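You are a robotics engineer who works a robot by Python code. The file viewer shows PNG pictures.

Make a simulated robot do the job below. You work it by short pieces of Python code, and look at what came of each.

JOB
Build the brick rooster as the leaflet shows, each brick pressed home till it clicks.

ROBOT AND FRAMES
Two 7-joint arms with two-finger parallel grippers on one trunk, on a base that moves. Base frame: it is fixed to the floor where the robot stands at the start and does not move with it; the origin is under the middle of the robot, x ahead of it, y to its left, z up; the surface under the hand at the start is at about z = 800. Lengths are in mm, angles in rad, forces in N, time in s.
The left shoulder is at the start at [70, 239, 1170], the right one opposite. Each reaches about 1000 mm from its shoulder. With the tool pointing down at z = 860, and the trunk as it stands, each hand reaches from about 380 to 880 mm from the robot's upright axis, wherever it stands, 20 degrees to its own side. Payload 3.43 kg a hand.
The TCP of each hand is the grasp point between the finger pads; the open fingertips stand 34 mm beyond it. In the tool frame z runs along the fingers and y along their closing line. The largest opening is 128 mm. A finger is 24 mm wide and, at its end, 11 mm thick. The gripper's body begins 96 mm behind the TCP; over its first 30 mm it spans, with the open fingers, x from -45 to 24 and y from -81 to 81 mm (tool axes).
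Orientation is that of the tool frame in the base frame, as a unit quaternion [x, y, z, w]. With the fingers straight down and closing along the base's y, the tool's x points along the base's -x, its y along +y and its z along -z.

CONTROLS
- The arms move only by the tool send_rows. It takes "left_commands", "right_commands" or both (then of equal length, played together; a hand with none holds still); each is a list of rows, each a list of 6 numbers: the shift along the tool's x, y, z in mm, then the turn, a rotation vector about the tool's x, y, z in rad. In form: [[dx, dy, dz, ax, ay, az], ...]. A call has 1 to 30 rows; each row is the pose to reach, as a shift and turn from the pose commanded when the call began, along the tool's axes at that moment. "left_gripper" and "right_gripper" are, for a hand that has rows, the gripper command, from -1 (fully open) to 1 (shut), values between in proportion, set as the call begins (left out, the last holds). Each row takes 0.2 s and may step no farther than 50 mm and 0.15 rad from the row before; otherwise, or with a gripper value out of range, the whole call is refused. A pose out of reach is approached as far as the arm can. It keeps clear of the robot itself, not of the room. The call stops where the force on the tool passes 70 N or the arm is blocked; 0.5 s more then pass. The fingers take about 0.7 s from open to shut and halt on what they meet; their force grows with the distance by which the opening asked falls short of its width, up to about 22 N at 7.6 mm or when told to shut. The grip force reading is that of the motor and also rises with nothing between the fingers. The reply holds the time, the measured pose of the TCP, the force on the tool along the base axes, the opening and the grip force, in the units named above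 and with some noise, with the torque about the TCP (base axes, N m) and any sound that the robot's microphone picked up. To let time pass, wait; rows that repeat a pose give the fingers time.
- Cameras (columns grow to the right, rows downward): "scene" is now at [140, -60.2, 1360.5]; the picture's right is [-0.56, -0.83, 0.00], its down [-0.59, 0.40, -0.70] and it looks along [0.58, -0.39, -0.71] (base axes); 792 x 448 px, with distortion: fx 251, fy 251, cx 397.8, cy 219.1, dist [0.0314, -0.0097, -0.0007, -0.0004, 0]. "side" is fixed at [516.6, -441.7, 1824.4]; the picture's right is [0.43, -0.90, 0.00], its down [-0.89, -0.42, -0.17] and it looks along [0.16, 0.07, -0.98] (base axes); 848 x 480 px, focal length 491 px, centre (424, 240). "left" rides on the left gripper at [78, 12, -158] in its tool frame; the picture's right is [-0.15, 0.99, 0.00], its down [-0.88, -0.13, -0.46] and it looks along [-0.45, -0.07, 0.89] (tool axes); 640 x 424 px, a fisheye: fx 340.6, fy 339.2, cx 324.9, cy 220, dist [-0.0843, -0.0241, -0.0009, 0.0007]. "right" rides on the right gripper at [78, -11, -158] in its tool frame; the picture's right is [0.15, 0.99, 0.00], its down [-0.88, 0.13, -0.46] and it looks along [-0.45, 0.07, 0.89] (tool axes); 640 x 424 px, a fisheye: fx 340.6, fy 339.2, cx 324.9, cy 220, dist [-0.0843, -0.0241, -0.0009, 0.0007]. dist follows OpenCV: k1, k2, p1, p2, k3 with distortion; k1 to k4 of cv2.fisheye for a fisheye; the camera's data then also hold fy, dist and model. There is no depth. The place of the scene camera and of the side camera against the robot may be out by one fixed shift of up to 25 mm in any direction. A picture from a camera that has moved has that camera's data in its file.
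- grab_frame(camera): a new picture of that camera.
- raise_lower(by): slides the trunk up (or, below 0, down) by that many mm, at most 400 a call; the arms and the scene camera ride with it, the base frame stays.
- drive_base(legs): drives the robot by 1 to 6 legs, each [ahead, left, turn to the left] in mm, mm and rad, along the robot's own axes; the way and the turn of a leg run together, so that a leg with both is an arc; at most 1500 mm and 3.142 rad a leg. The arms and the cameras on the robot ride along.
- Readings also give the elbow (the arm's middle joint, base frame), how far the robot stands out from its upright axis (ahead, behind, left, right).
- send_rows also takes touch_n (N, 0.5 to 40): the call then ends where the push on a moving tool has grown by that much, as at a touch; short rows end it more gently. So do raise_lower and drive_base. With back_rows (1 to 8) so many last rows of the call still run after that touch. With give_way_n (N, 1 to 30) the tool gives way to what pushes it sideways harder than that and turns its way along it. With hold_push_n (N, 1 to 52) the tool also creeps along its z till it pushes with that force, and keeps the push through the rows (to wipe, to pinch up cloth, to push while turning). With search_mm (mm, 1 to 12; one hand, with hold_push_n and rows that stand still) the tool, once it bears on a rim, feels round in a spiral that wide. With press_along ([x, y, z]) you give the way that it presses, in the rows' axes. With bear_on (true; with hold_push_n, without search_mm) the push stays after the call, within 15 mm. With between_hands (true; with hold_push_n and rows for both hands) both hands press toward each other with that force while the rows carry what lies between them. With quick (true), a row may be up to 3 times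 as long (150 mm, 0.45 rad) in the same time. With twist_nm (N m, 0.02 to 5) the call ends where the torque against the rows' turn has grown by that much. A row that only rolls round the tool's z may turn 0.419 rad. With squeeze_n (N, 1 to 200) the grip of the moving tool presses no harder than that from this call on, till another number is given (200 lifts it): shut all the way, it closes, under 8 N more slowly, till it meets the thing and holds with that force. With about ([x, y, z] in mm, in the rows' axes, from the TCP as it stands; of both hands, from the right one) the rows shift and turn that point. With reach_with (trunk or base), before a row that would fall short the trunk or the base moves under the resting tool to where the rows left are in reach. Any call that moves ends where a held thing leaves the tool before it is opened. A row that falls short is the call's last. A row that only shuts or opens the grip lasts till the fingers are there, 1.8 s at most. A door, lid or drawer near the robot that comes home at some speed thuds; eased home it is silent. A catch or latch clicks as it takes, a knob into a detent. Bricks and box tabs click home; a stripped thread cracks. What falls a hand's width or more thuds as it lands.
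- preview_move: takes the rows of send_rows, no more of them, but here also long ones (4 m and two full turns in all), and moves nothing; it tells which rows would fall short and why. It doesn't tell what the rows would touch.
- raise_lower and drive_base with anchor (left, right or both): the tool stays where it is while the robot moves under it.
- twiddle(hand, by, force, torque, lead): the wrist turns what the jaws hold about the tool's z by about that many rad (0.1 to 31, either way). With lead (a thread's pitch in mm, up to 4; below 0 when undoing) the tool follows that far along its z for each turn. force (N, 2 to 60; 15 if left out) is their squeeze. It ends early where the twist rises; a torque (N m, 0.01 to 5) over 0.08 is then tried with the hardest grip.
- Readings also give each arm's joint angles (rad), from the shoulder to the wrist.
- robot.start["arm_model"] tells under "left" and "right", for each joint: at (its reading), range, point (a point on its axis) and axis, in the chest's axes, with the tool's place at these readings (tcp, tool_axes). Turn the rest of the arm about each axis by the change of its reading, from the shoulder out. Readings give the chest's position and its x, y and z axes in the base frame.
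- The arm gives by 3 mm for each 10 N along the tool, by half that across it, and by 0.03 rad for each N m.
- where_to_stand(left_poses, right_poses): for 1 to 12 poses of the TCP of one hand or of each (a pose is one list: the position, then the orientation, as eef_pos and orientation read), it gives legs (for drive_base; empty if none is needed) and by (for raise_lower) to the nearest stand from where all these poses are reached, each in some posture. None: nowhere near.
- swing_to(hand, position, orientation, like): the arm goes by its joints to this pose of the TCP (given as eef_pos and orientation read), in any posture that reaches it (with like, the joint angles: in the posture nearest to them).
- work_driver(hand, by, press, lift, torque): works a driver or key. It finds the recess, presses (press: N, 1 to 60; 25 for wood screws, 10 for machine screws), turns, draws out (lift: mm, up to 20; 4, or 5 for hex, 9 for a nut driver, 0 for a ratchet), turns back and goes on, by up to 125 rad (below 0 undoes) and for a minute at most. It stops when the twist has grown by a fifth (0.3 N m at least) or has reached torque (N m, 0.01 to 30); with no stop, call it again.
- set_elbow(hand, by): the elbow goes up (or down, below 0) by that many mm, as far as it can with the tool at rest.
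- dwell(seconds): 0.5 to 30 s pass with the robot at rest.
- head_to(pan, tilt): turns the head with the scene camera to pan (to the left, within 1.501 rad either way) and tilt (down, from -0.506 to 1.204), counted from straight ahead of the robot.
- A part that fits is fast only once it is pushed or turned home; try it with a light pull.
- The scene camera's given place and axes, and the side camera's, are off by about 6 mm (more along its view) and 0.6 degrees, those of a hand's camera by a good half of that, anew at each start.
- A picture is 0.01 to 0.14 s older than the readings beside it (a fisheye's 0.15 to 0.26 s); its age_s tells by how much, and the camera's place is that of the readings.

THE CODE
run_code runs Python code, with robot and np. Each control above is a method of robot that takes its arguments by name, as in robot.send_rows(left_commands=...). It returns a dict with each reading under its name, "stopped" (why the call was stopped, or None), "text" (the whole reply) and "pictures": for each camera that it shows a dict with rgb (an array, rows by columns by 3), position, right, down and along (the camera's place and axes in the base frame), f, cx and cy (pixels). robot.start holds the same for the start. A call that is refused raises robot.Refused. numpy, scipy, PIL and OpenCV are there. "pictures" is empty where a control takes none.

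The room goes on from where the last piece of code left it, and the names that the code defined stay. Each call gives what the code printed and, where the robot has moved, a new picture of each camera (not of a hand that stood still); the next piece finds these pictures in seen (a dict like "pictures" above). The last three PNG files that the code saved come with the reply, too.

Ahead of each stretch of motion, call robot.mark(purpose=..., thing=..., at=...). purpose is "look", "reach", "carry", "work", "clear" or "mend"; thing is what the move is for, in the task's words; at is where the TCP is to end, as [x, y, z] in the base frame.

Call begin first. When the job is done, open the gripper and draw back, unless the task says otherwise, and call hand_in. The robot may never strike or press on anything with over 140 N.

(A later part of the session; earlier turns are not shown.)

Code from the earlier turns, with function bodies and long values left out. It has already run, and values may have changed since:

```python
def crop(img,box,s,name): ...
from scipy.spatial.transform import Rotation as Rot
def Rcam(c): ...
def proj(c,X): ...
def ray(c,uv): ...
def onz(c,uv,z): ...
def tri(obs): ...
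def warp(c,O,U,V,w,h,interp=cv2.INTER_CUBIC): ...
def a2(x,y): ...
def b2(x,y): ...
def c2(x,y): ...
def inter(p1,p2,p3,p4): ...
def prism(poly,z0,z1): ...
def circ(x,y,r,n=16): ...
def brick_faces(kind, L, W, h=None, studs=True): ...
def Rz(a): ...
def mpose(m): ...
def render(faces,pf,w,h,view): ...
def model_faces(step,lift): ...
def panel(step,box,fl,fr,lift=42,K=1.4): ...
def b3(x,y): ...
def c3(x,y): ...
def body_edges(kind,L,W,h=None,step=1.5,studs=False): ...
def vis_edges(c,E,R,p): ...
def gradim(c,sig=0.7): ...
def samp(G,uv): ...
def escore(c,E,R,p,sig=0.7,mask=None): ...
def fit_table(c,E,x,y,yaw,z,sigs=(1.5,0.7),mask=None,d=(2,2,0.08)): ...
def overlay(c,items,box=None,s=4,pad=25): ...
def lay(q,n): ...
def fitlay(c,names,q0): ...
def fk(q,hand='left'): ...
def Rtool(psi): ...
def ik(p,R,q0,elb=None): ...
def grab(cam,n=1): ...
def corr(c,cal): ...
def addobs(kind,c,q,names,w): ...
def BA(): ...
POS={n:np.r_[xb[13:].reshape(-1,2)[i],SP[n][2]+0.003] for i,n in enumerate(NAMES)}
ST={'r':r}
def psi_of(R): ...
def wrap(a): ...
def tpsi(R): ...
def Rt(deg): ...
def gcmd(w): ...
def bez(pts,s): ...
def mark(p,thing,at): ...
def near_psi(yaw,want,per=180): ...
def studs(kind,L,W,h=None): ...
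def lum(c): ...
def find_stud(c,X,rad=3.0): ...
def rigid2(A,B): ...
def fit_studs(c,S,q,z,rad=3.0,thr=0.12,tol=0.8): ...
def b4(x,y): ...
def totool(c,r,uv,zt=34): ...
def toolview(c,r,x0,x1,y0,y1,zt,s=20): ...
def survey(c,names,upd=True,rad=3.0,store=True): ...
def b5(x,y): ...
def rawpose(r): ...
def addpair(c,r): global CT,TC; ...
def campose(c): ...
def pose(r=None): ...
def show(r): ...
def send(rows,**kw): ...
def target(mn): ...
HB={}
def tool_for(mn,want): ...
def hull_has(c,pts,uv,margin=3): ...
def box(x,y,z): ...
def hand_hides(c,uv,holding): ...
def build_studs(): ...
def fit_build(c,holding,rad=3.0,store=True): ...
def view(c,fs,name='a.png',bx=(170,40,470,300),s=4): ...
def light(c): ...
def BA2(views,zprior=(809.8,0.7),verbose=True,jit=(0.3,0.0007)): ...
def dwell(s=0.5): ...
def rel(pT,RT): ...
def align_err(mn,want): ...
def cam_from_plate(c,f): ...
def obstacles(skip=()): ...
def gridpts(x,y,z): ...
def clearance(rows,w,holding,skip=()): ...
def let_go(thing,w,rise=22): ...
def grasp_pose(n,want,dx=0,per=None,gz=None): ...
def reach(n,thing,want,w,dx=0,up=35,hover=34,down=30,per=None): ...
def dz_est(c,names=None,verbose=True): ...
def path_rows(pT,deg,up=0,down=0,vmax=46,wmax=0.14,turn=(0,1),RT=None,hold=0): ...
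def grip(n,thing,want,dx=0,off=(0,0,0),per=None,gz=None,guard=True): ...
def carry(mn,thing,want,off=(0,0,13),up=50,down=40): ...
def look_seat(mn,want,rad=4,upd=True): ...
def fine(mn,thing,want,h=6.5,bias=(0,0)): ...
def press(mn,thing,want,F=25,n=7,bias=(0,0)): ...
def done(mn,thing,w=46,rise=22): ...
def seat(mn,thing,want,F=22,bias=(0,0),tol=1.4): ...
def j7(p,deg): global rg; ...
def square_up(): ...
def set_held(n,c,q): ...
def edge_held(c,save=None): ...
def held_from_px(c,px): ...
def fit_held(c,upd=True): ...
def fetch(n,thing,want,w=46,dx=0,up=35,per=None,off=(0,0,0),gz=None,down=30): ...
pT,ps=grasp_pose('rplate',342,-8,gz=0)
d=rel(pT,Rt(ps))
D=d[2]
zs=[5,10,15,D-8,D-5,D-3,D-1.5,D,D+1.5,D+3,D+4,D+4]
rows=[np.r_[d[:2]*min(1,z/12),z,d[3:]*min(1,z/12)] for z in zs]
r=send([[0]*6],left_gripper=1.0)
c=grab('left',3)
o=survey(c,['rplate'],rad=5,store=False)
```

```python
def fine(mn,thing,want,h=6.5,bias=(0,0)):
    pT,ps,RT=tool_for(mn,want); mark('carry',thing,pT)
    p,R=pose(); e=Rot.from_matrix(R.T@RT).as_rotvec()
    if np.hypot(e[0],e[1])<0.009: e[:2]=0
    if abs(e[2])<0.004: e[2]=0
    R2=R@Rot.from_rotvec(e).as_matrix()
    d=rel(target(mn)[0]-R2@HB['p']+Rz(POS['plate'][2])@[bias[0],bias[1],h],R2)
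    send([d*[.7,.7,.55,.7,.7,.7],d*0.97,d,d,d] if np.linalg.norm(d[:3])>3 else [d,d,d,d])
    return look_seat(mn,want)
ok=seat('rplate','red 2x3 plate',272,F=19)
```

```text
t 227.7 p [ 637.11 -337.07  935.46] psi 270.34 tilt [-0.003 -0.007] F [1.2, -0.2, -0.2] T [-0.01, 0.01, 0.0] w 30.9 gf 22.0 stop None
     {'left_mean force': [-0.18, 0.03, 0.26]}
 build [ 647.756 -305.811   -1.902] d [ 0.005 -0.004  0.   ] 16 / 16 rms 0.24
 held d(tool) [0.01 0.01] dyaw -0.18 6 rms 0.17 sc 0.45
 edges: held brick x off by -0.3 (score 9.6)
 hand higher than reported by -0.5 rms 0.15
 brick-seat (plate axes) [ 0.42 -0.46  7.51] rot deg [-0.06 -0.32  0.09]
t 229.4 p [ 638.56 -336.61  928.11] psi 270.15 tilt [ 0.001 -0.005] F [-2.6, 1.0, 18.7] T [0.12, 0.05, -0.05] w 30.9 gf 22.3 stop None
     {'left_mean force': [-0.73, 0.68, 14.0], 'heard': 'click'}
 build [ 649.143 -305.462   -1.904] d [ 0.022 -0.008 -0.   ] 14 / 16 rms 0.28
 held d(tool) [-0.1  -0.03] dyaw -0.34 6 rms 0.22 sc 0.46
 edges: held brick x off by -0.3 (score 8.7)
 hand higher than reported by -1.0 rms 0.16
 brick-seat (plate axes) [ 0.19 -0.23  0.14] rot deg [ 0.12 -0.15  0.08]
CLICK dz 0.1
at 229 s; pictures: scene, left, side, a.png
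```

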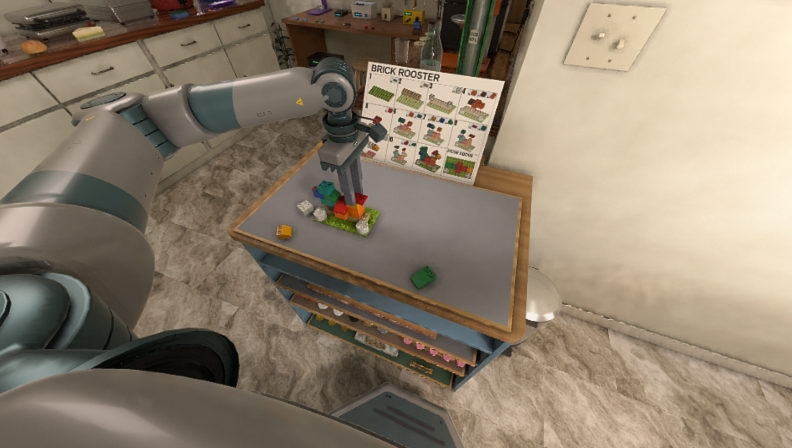

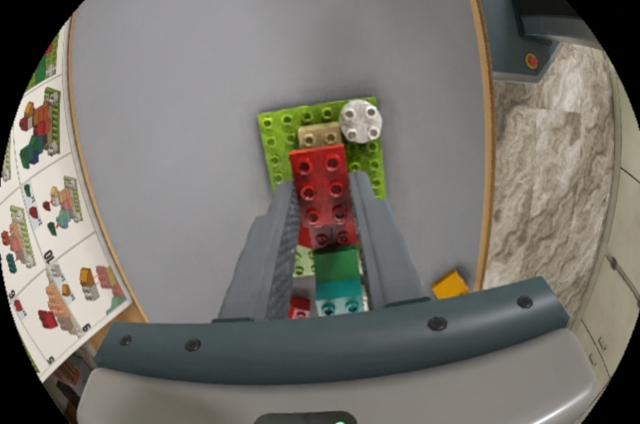

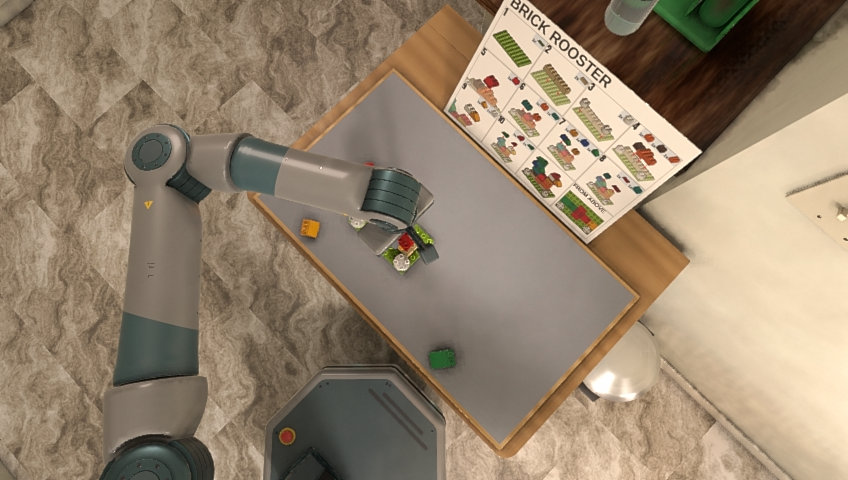

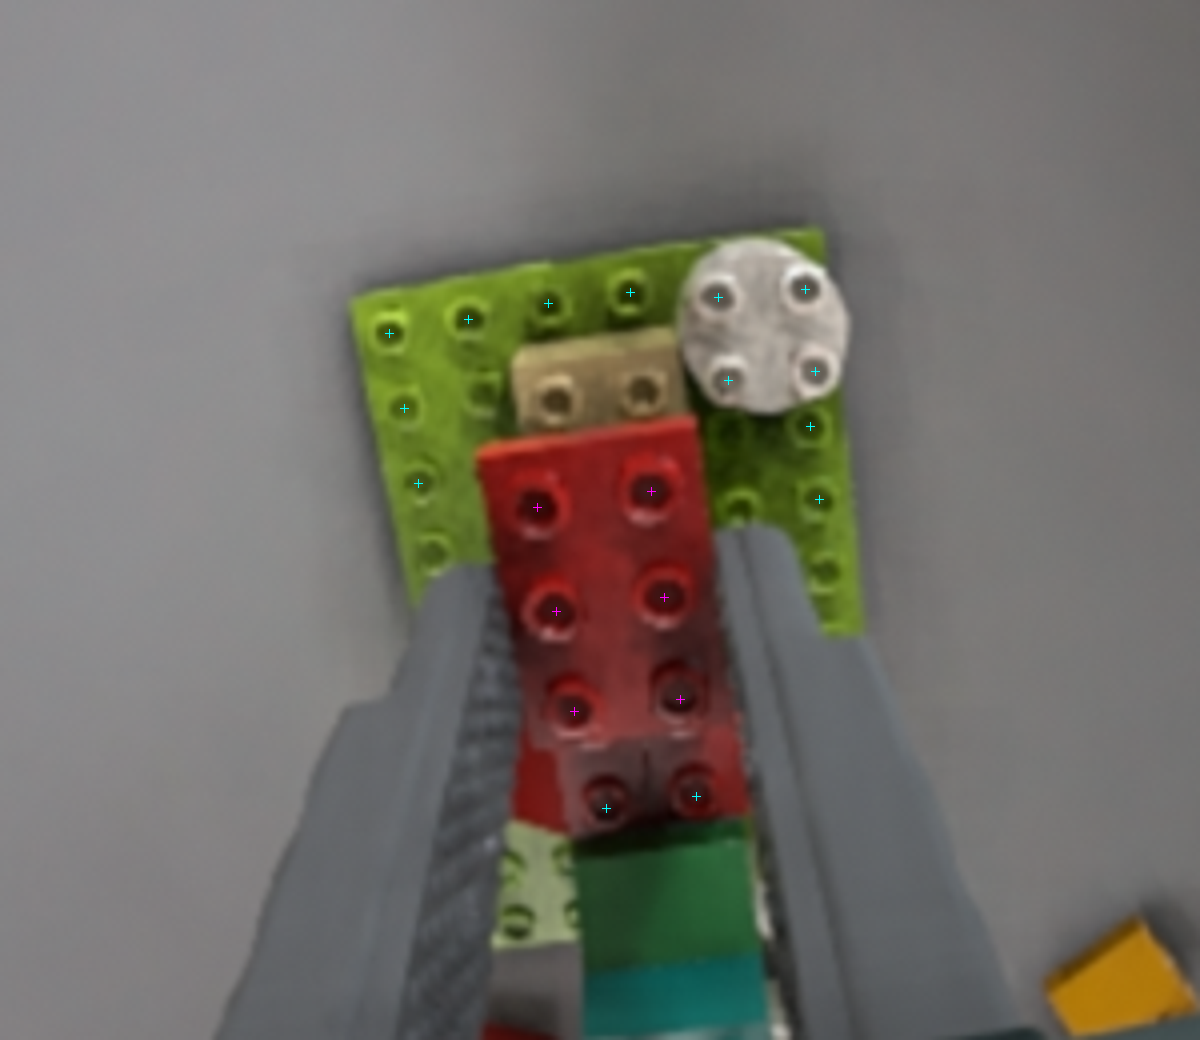

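```python
done('rplate','red 2x3 plate',w=44,rise=24)
pT,ps=grasp_pose('white',250)
for up,down in [(25,100),(35,110),(40,125)]:
    rows=path_rows(pT+[0,0,34],ps,up=up,down=down,turn=(0.1,0.9),hold=2); print(up,down,len(rows)); clearance(rows,44,False)
print(clearance([rel(pT+[0,0,10],Rt(ps)),rel(pT,Rt(ps))],44,False,skip=('white',)))
```

```text
t 230.0 p [ 638.62 -336.53  928.1 ] psi 270.15 tilt [ 0.001 -0.007] F [-0.5, -0.3, 3.8] T [0.01, -0.07, 0.01] w 30.9 gf 21.9 stop None
t 231.0 p [ 637.96 -336.16  950.16] psi 270.27 tilt [-0.    -0.005] F [0.8, 0.3, 0.0] T [0.04, 0.03, 0.01] w 43.9 gf 0.0 stop None
25 100 11
 clear: . . . . . blue:14 blue:13 blue:13 blue:13 blue:13 blue:13
35 110 12
 clear: . . . . . . blue:14 blue:13 blue:13 blue:13 blue:13 blue:13
40 125 12
 clear: . . . . . . blue:14 blue:13 blue:13 blue:13 blue:13 blue:13
 clear: teal22:-12 blue:13
-12.01322797388239
at 231 s; pictures: scene, left, side
```

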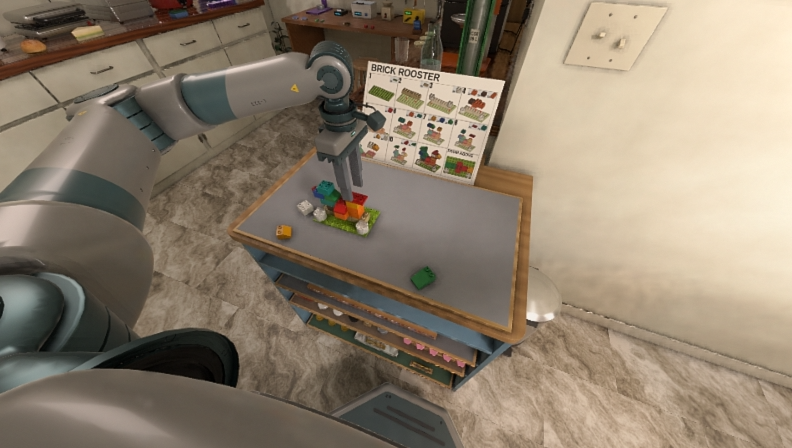

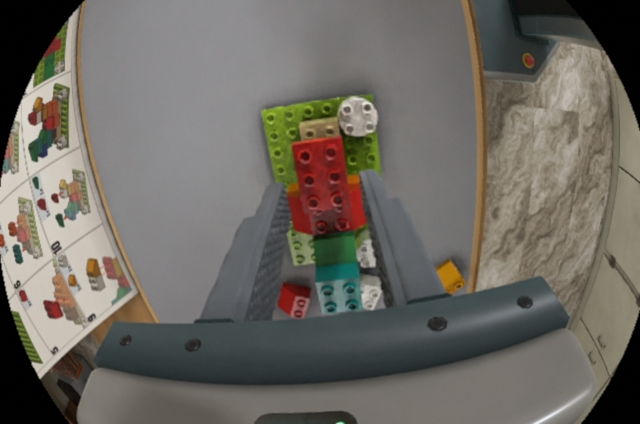

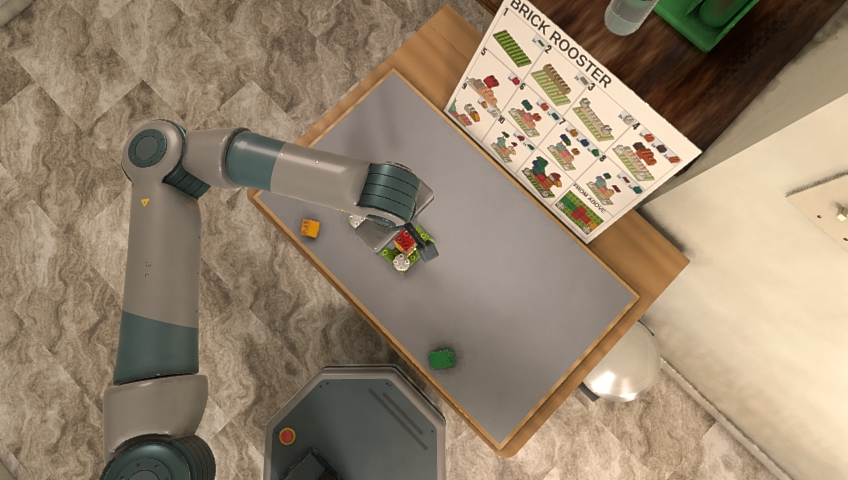

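```python
fetch('white','white 2x2 brick',250,w=44,up=35,down=115)
carry('white','white 2x2 brick',272,off=(0,0,13),up=160,down=55)
```

```text
clear: . . . . . . blue:14 blue:13 blue:13 blue:13 blue:13 blue:13
t 233.4 p [ 671.22 -183.34  883.75] psi 247.25 tilt [ 0.003 -0.002] F [-0.3, 0.6, 0.2] T [0.03, -0.01, -0.01] w 43.9 gf 0.0 stop None
     {'left_mean force': [-0.05, -0.08, 0.12]}
  white [ 669.468 -184.366   -0.734] d [ 0.29 -0.7  -0.  ] 4 rms 0.14 sc 0.36
t 235.4 p [ 667.58 -184.78  850.76] psi 247.13 tilt [ 0.    -0.002] F [0.8, -0.2, 0.3] T [0.0, 0.03, -0.03] w 43.9 gf 0.1 stop None
t 235.9 p [ 667.24 -184.9   850.84] psi 247.12 tilt [-0.001 -0.002] F [-0.3, -1.0, 0.6] T [0.03, -0.01, -0.03] w 30.6 gf 21.9 stop None
     {'left_mean force': [0.13, 0.06, 0.04]}
  white [ 667.534 -184.136   -0.735] d [-1.93  0.23 -0.  ] 4 rms 0.19 sc 0.32
 held white [-0.84  0.31 41.04] yaw in hand -89.96
  -> [-0.84  0.31 41.04]
 edges: held brick x off by -0.3 (score 9.1)
 clear: blue:12 . . . . . rplate:13 rplate:9 rplate:9 rplate:9 rplate:9
t 238.6 p [ 639.56 -336.87  952.91] psi 269.90 tilt [-0.002 -0.002] F [0.3, -0.7, 0.4] T [0.04, 0.01, 0.0] w 30.6 gf 21.6 stop None
     {'left_mean force': [0.62, -0.12, -0.17]}
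 build [ 648.916 -305.706   -1.905] d [ 0.017 -0.024 -0.   ] 21 / 22 rms 0.24
 held d(tool) [-0.02  0.07] dyaw -0.31 4 rms 0.19 sc 0.46
 edges: held brick x off by -0.3 (score 15.5)
 hand higher than reported by 0.0 rms 0.17
 brick-seat (plate axes) [-0.26  0.96 12.48] rot deg [-0.09 -0.01 -0.14]
at 239 s; pictures: scene, left, side, b.png, a.png
```

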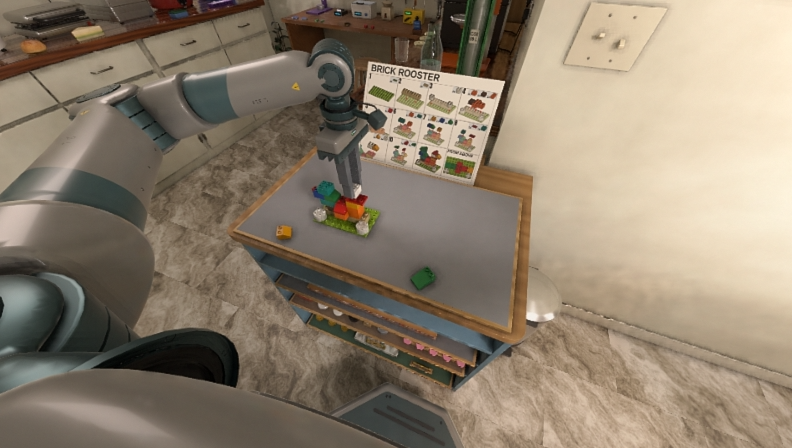

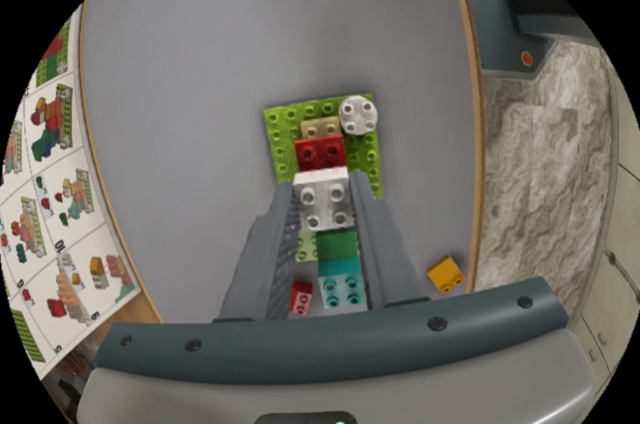

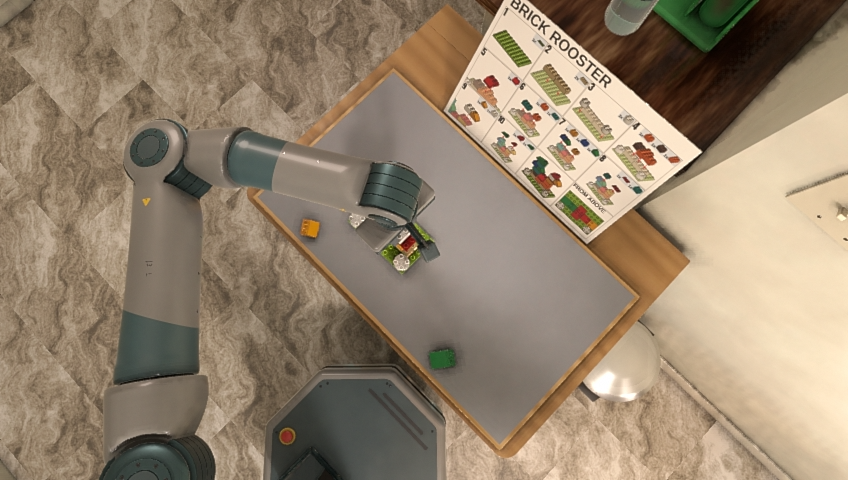

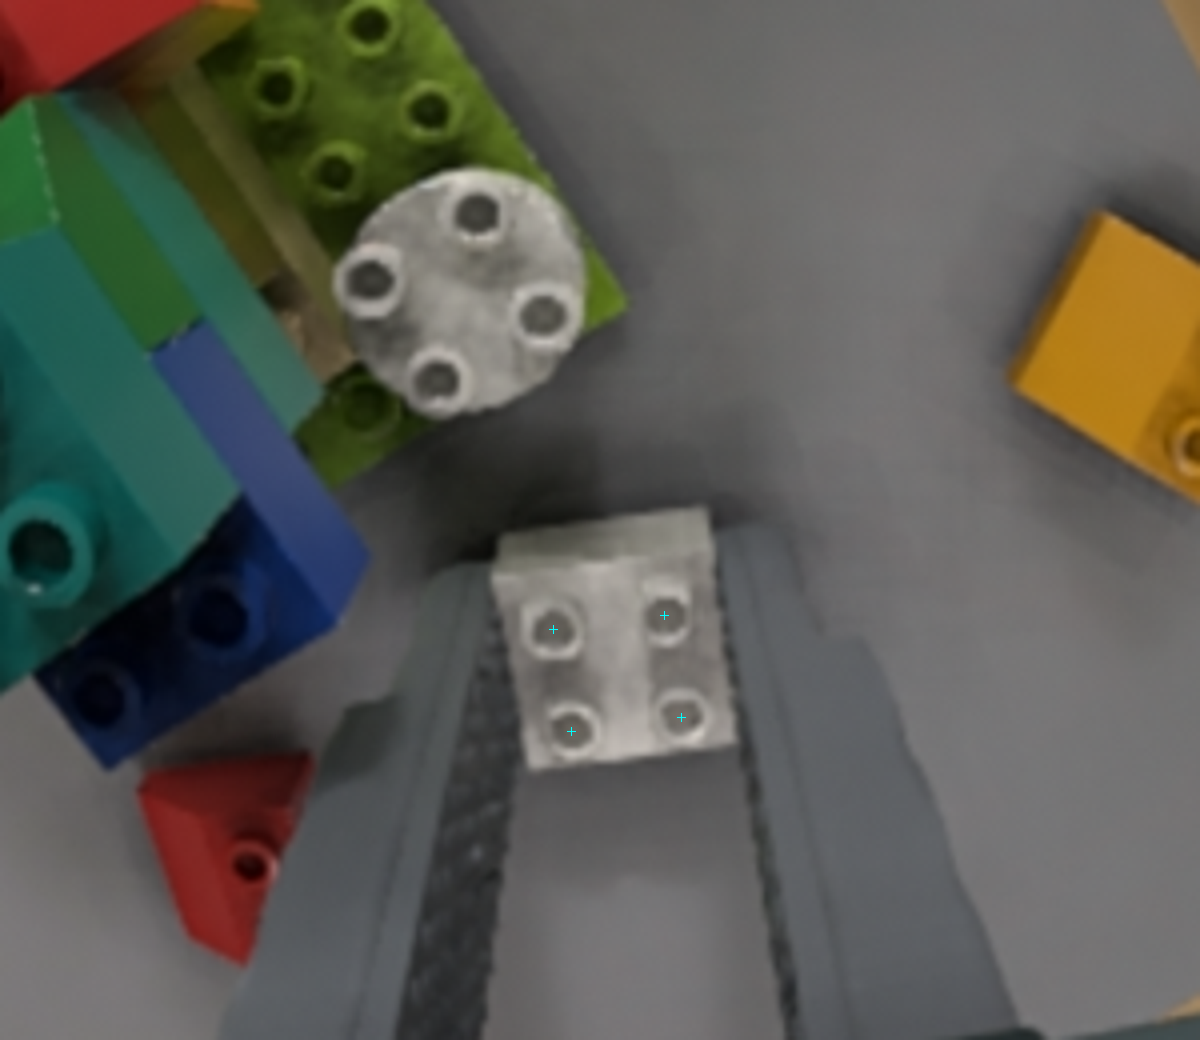

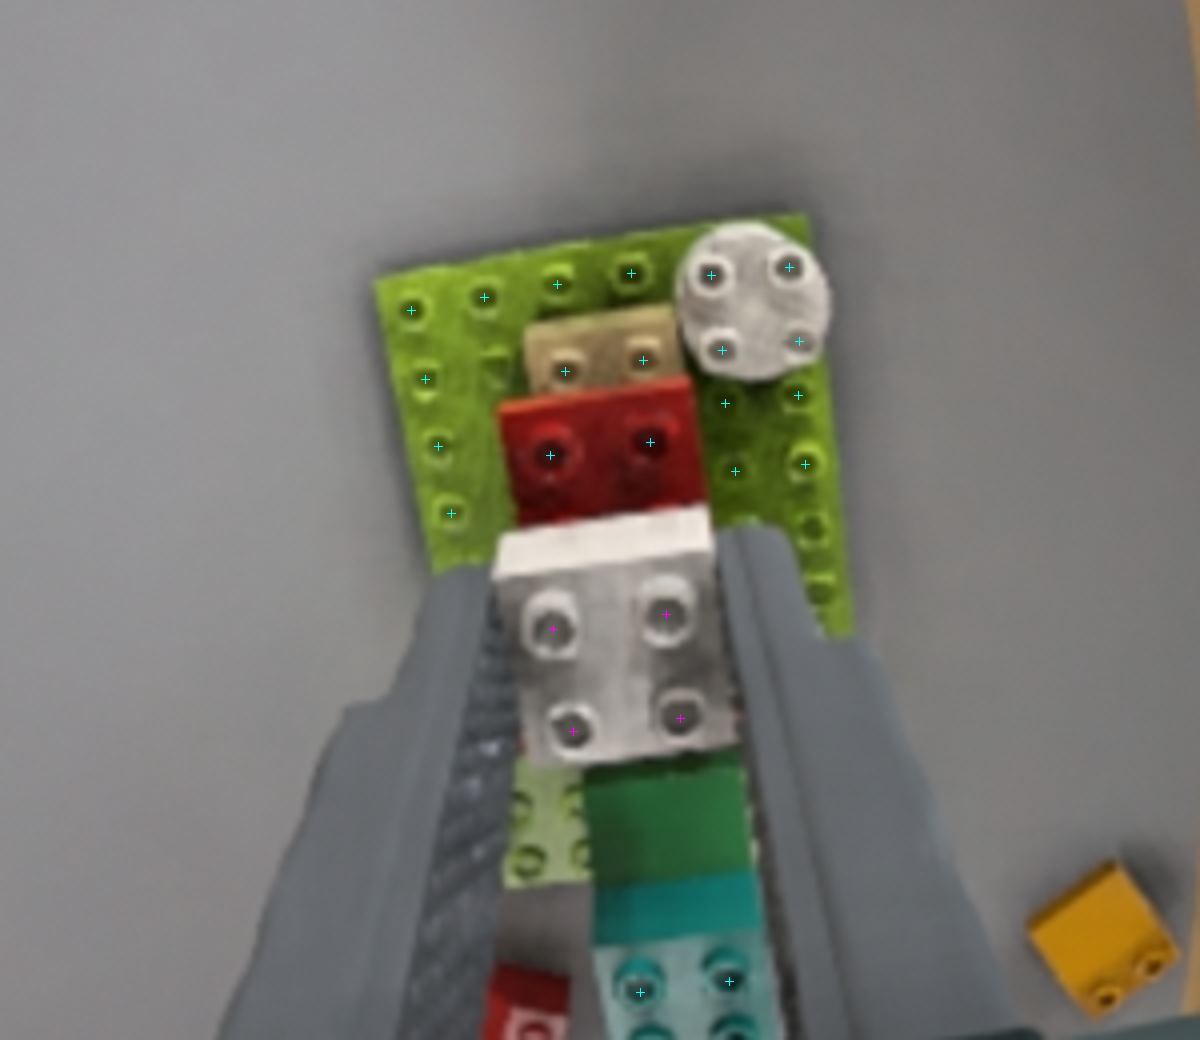

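```python
ok=seat('white','white 2x2 brick',272,F=20)
```

```text
t 239.7 p [ 638.38 -336.36  948.26] psi 269.81 tilt [-0.002 -0.001] F [0.4, 0.1, 0.2] T [0.01, 0.04, -0.03] w 30.6 gf 21.9 stop None
     {'left_mean force': [-0.25, -0.33, -0.32]}
 build [ 648.316 -305.302   -1.907] d [-0.006  0.01   0.   ] 19 / 21 rms 0.27
 held d(tool) [-0.04  0.  ] dyaw -0.46 4 rms 0.19 sc 0.45
 edges: held brick x off by -0.3 (score 15.9)
 hand higher than reported by -1.0 rms 0.16
 brick-seat (plate axes) [-0.25  0.4   7.82] rot deg [-0.14  0.04 -0.13]
t 241.3 p [ 637.18 -336.85  939.14] psi 270.01 tilt [ 0.005 -0.002] F [-1.0, 0.4, 19.4] T [0.08, 0.03, 0.0] w 30.6 gf 22.7 stop None
     {'left_mean force': [-0.33, 0.77, 14.3], 'heard': 'click'}
 build [ 647.636 -305.925   -1.904] d [-0.019 -0.013 -0.   ] 21 / 22 rms 0.35
 held d(tool) [-0.08  0.06] dyaw -0.42 4 rms 0.24 sc 0.44
 edges: held brick x off by -0.4 (score 15.7)
 hand higher than reported by 1.5 rms 0.18
 brick-seat (plate axes) [-0.25  0.05 -1.3 ] rot deg [ 0.27  0.1  -0.12]
CLICK dz -1.3
at 241 s; pictures: scene, left, side, a.png
```

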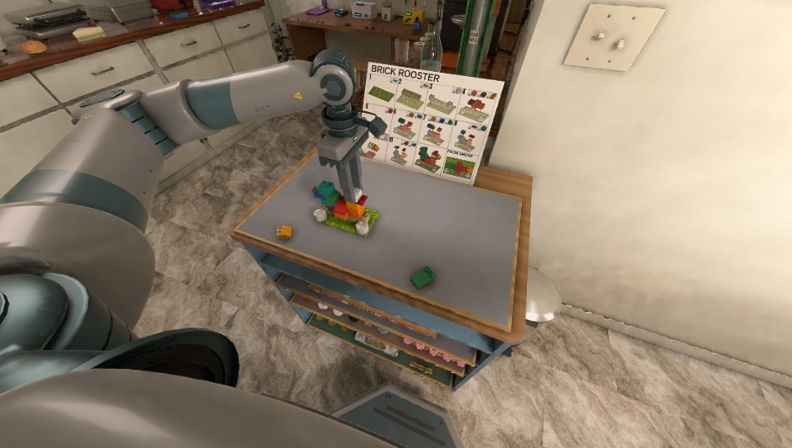

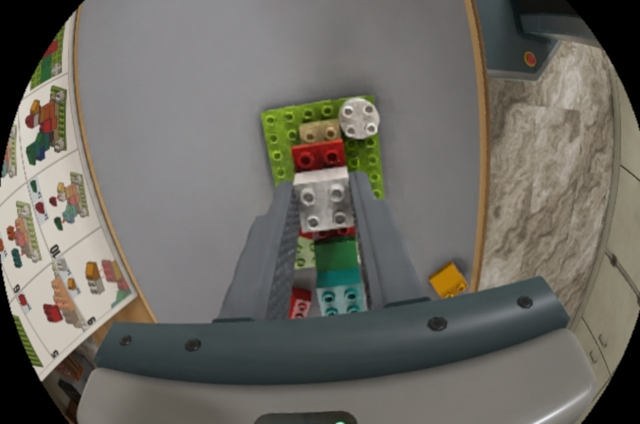

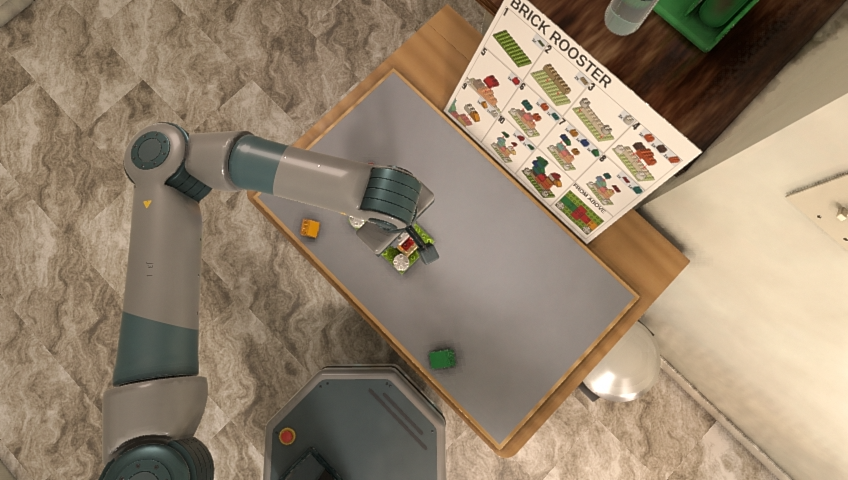

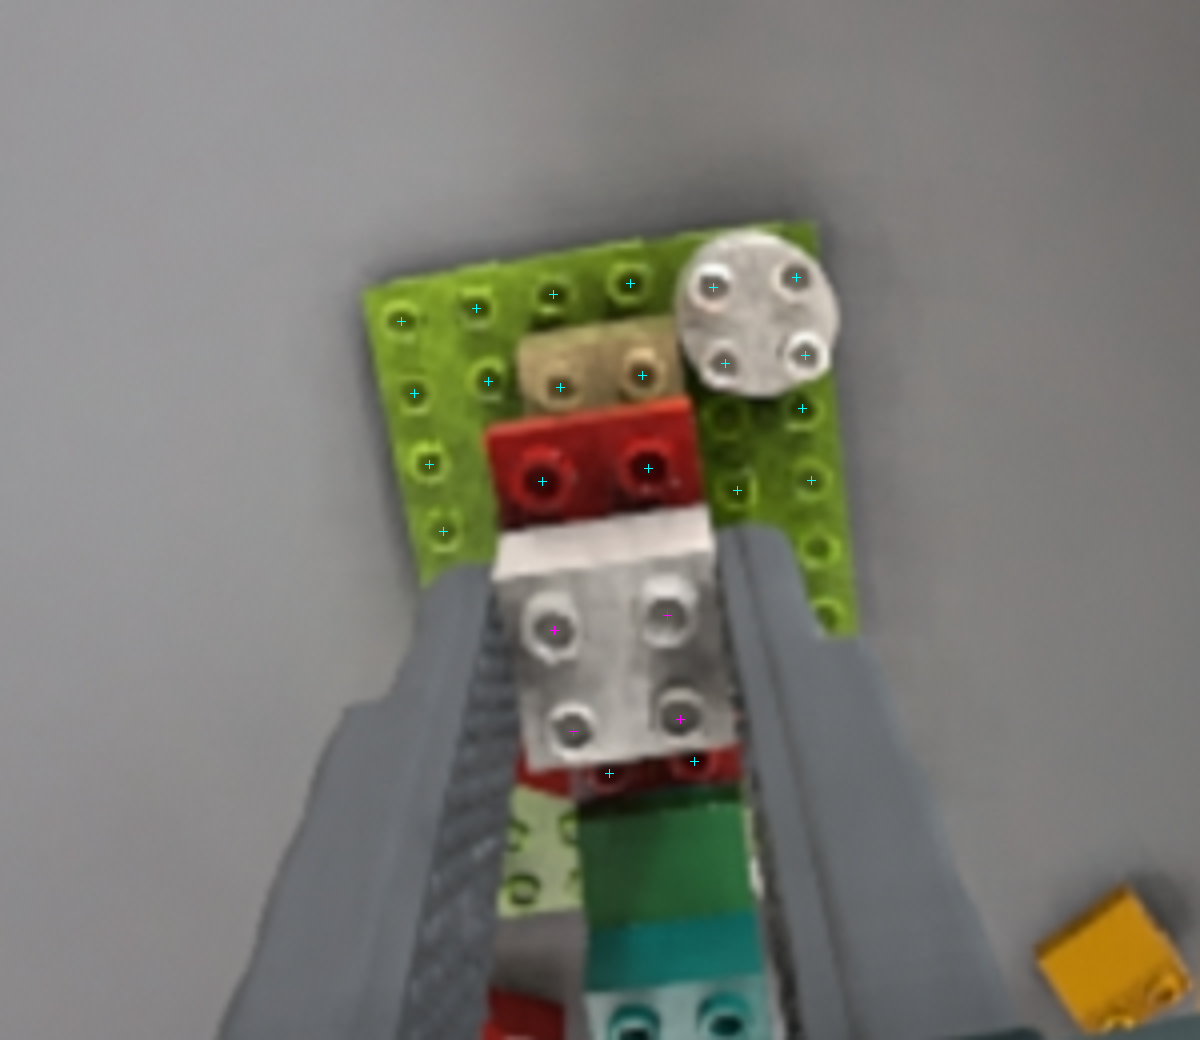

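```python
done('white','white 2x2 brick')
fetch('beak','yellow slope (beak)',305,dx=-2.5,up=25,down=105)
pT,ps,RT=tool_for('beak',272)
for up,down in [(150,55),(160,70)]:
    clearance(path_rows(pT+Rz(POS['plate'][2])@[7,0,13],ps,up=up,down=down,turn=(0.15,0.88),RT=RT,hold=2),32,True)
carry('beak','yellow slope (beak)',272,off=(7,0,13),up=160,down=70)
```

```text
t 241.9 p [ 638.02 -337.01  940.62] psi 269.90 tilt [ 0.001 -0.001] F [-1.3, 0.7, 5.3] T [0.04, -0.09, 0.06] w 30.6 gf 22.1 stop None
t 242.9 p [ 637.41 -336.3   961.27] psi 269.96 tilt [-0. -0.] F [0.0, -0.2, 0.6] T [0.0, 0.01, -0.02] w 45.5 gf 0.0 stop None
 clear: white:11 . . . . . . . . . . .
t 245.4 p [ 581.88 -151.19  885.76] psi 304.03 tilt [-0.003  0.004] F [-0.3, -0.5, 0.2] T [0.03, -0.01, -0.02] w 45.5 gf 0.0 stop None
     {'left_mean force': [0.63, -0.43, -0.07]}
  beak [ 582.289 -152.981   -1.322] d [ 0.99 -0.6  -0.01] 2 rms 0.01 sc 0.43
t 247.4 p [ 581.41 -151.07  848.97] psi 303.39 tilt [0.002 0.   ] F [0.3, -0.3, -0.4] T [0.01, 0.0, 0.02] w 45.5 gf 0.2 stop None
t 247.9 p [ 581.27 -151.31  849.  ] psi 303.39 tilt [0.001 0.   ] F [0.3, -0.4, -0.5] T [-0.02, 0.02, -0.01] w 30.6 gf 21.8 stop None
     {'left_mean force': [-0.26, 0.04, 0.13]}
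  beak [ 581.587 -154.5     -1.333] d [-0.7  -1.52 -0.01] 2 rms 0.16 sc 0.39
 held beak [ 3.18  0.52 39.2 ] yaw in hand 0.56
  -> [ 3.18  0.45 39.2 ]
 edges: held brick x off by 0.0 (score 10.6)
 clear: . . . . . . . . white:11 white:7 white:7 white:7 white:7 white:7
 clear: . . . . . . . . white:12 white:7 white:7 white:7 white:7 white:7
 clear: . . . . . . white:12 white:7 white:7 white:7 white:7 white:7
t 250.8 p [ 625.66 -368.46  953.09] psi 270.21 tilt [ 0.002 -0.005] F [-0.6, -0.9, -0.4] T [0.02, 0.0, 0.02] w 30.5 gf 21.9 stop None
     {'left_mean force': [-0.44, -0.49, -0.03]}
 build [ 648.503 -305.203   -1.905] d [ 0.003 -0.002 -0.   ] 12 / 14 rms 0.31
 held d(tool) [ 0.21 -0.03] dyaw 0.07 2 rms 0.09 sc 0.52
 edges: held brick x off by 0.0 (score 9.7)
 hand higher than reported by -1.0 rms 0.18
 brick-seat (plate axes) [ 6.59 -1.13 14.5 ] rot deg [ 0.15 -0.25  0.15]
at 251 s; pictures: scene, left, side, b.png, a.png
```

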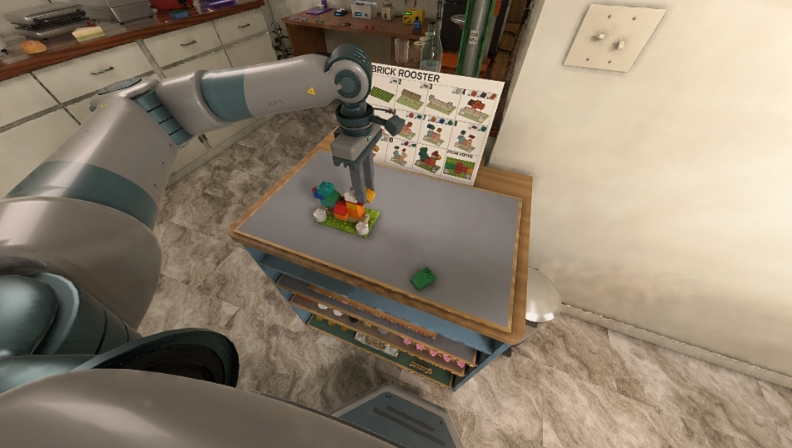

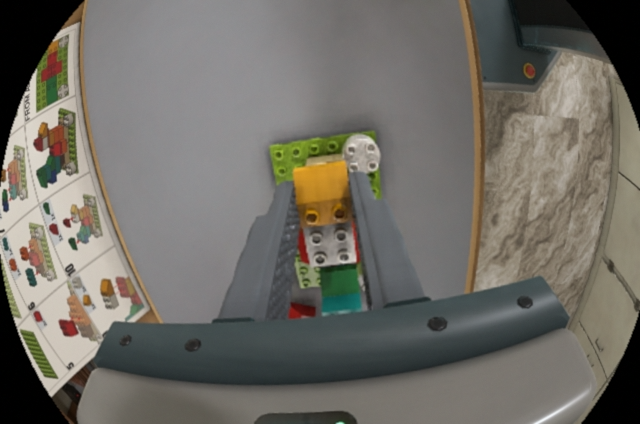

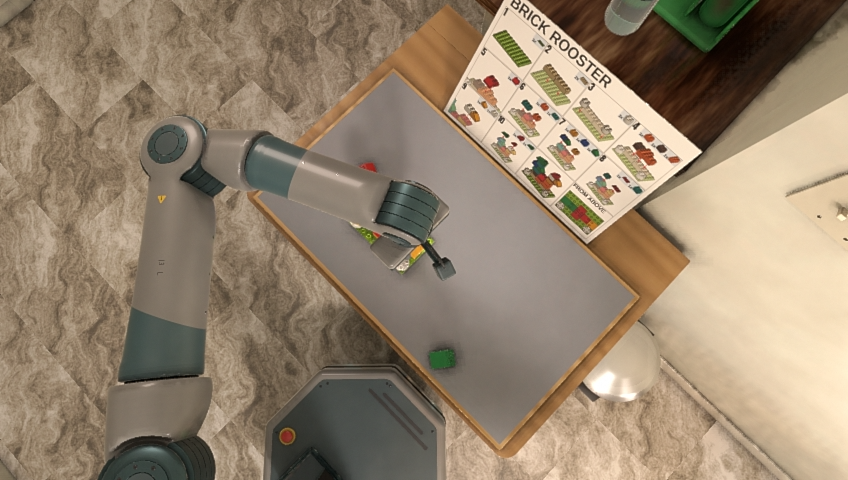

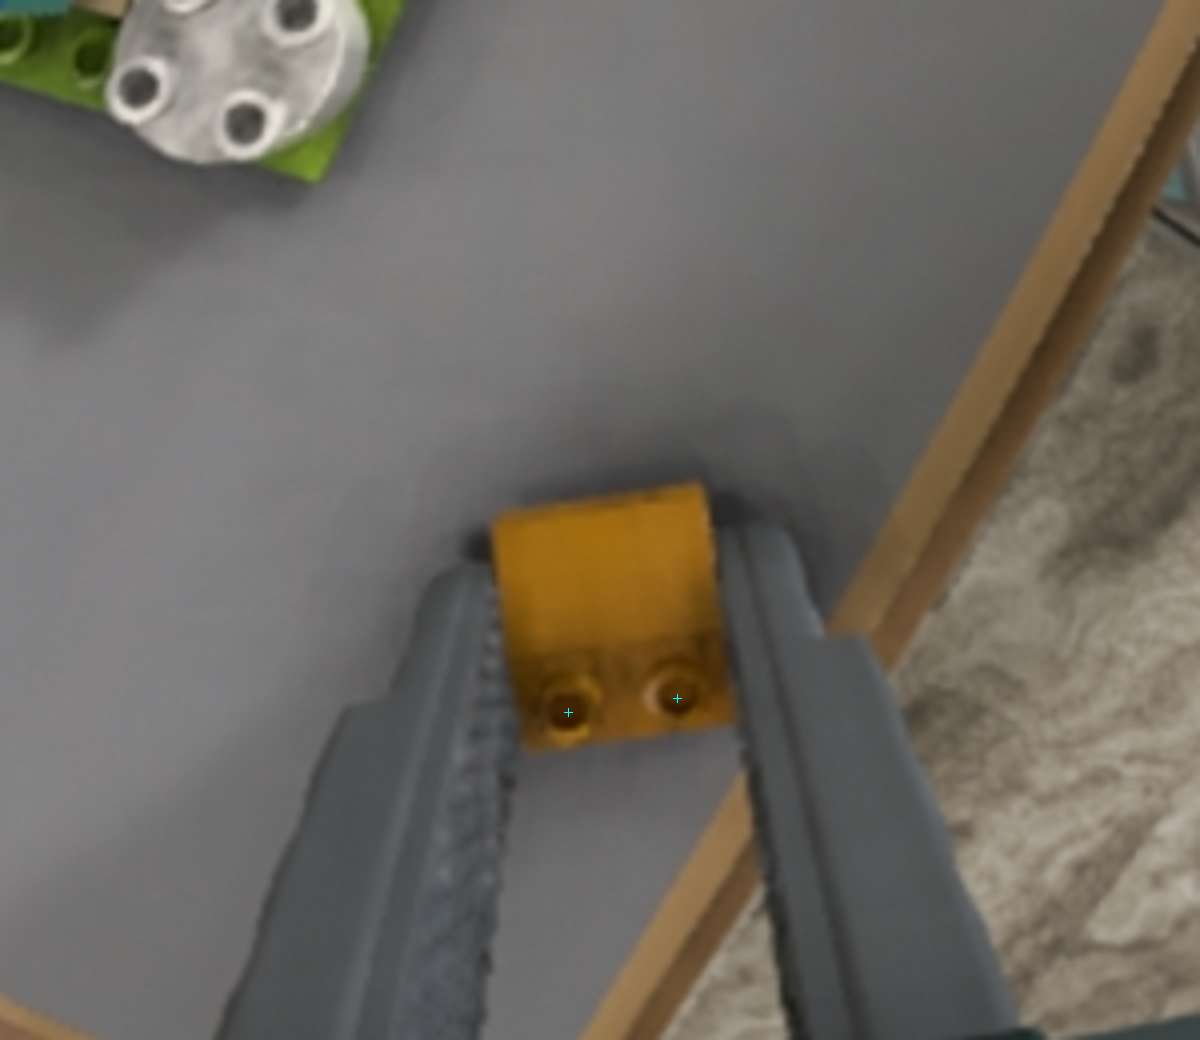

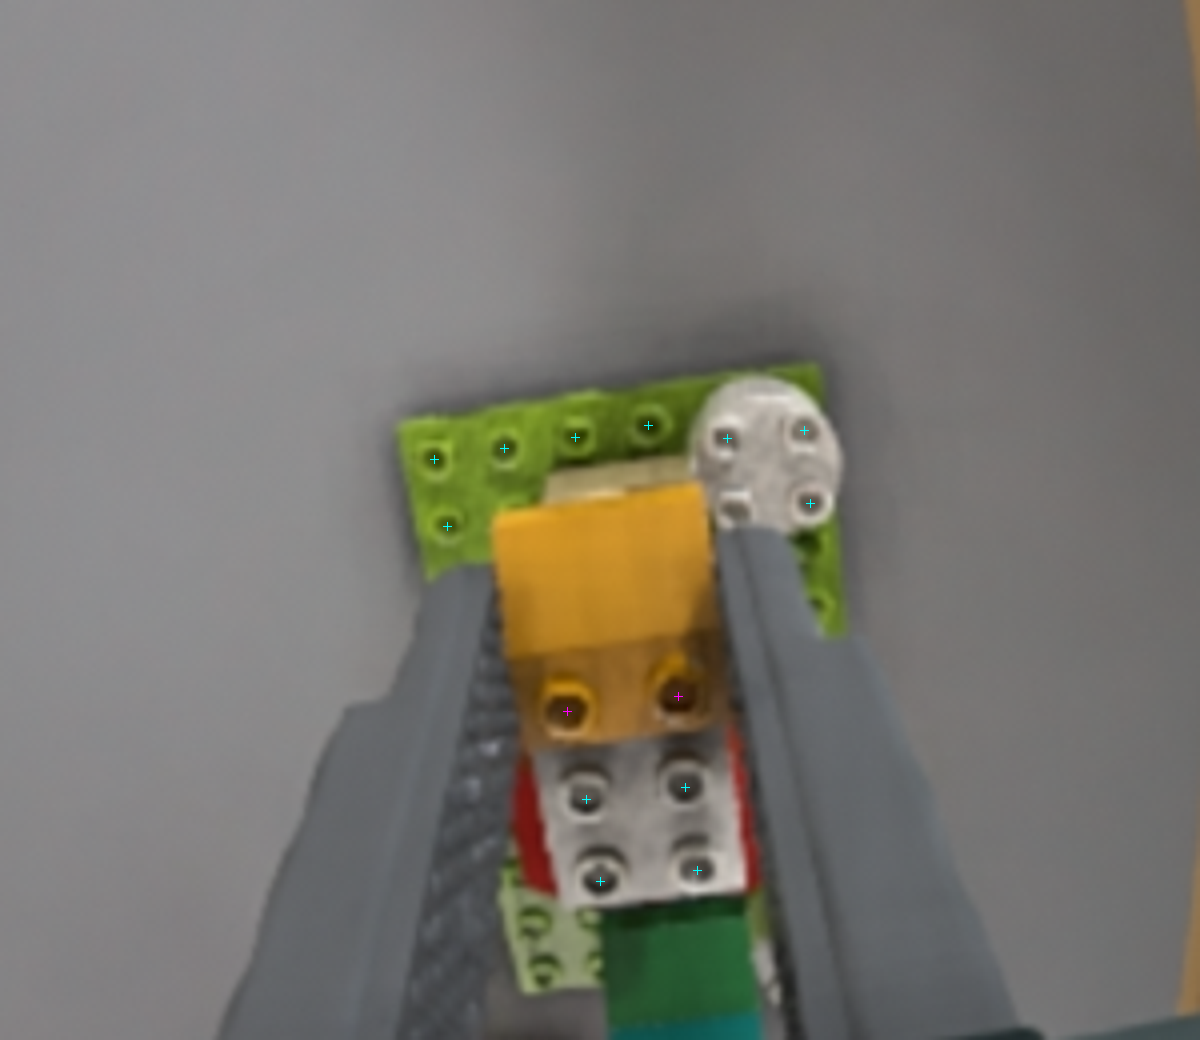

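```python
ok=seat('beak','yellow slope (beak)',272,F=12,bias=(0.1,0))
```

```text
t 251.9 p [ 628.61 -362.24  944.88] psi 270.24 tilt [ 0.002 -0.007] F [0.6, 0.2, -0.4] T [0.04, 0.0, 0.01] w 30.5 gf 21.9 stop None
     {'left_mean force': [-0.02, 0.02, -0.12]}
 build [ 648.346 -305.367   -1.902] d [-0.066 -0.021  0.001] 14 / 16 rms 0.32
 held d(tool) [ 0.21 -0.03] dyaw -0.04 2 rms 0.08 sc 0.5
 edges: held brick x off by 0.0 (score 9.5)
 hand higher than reported by -0.5 rms 0.22
 brick-seat (plate axes) [-0.4  -0.47  6.29] rot deg [ 0.13 -0.33  0.02]
t 253.5 p [ 628.46 -363.45  938.4 ] psi 270.17 tilt [0.005 0.001] F [-0.1, 0.9, 12.9] T [0.22, 0.08, 0.03] w 30.5 gf 22.3 stop None
     {'left_mean force': [0.09, 1.14, 8.42], 'heard': 'click'}
 build [ 648.041 -305.627   -1.902] d [ 0.034 -0.001 -0.   ] 14 / 16 rms 0.31
 held d(tool) [ 0.19 -0.07] dyaw 0.01 2 rms 0.08 sc 0.54
 edges: held brick x off by -0.1 (score 9.4)
 hand higher than reported by 1.0 rms 0.17
 brick-seat (plate axes) [ 0.14  0.05 -0.21] rot deg [ 0.19  0.12 -0.03]
CLICK dz -0.2
at 254 s; pictures: scene, left, side, a.png
```

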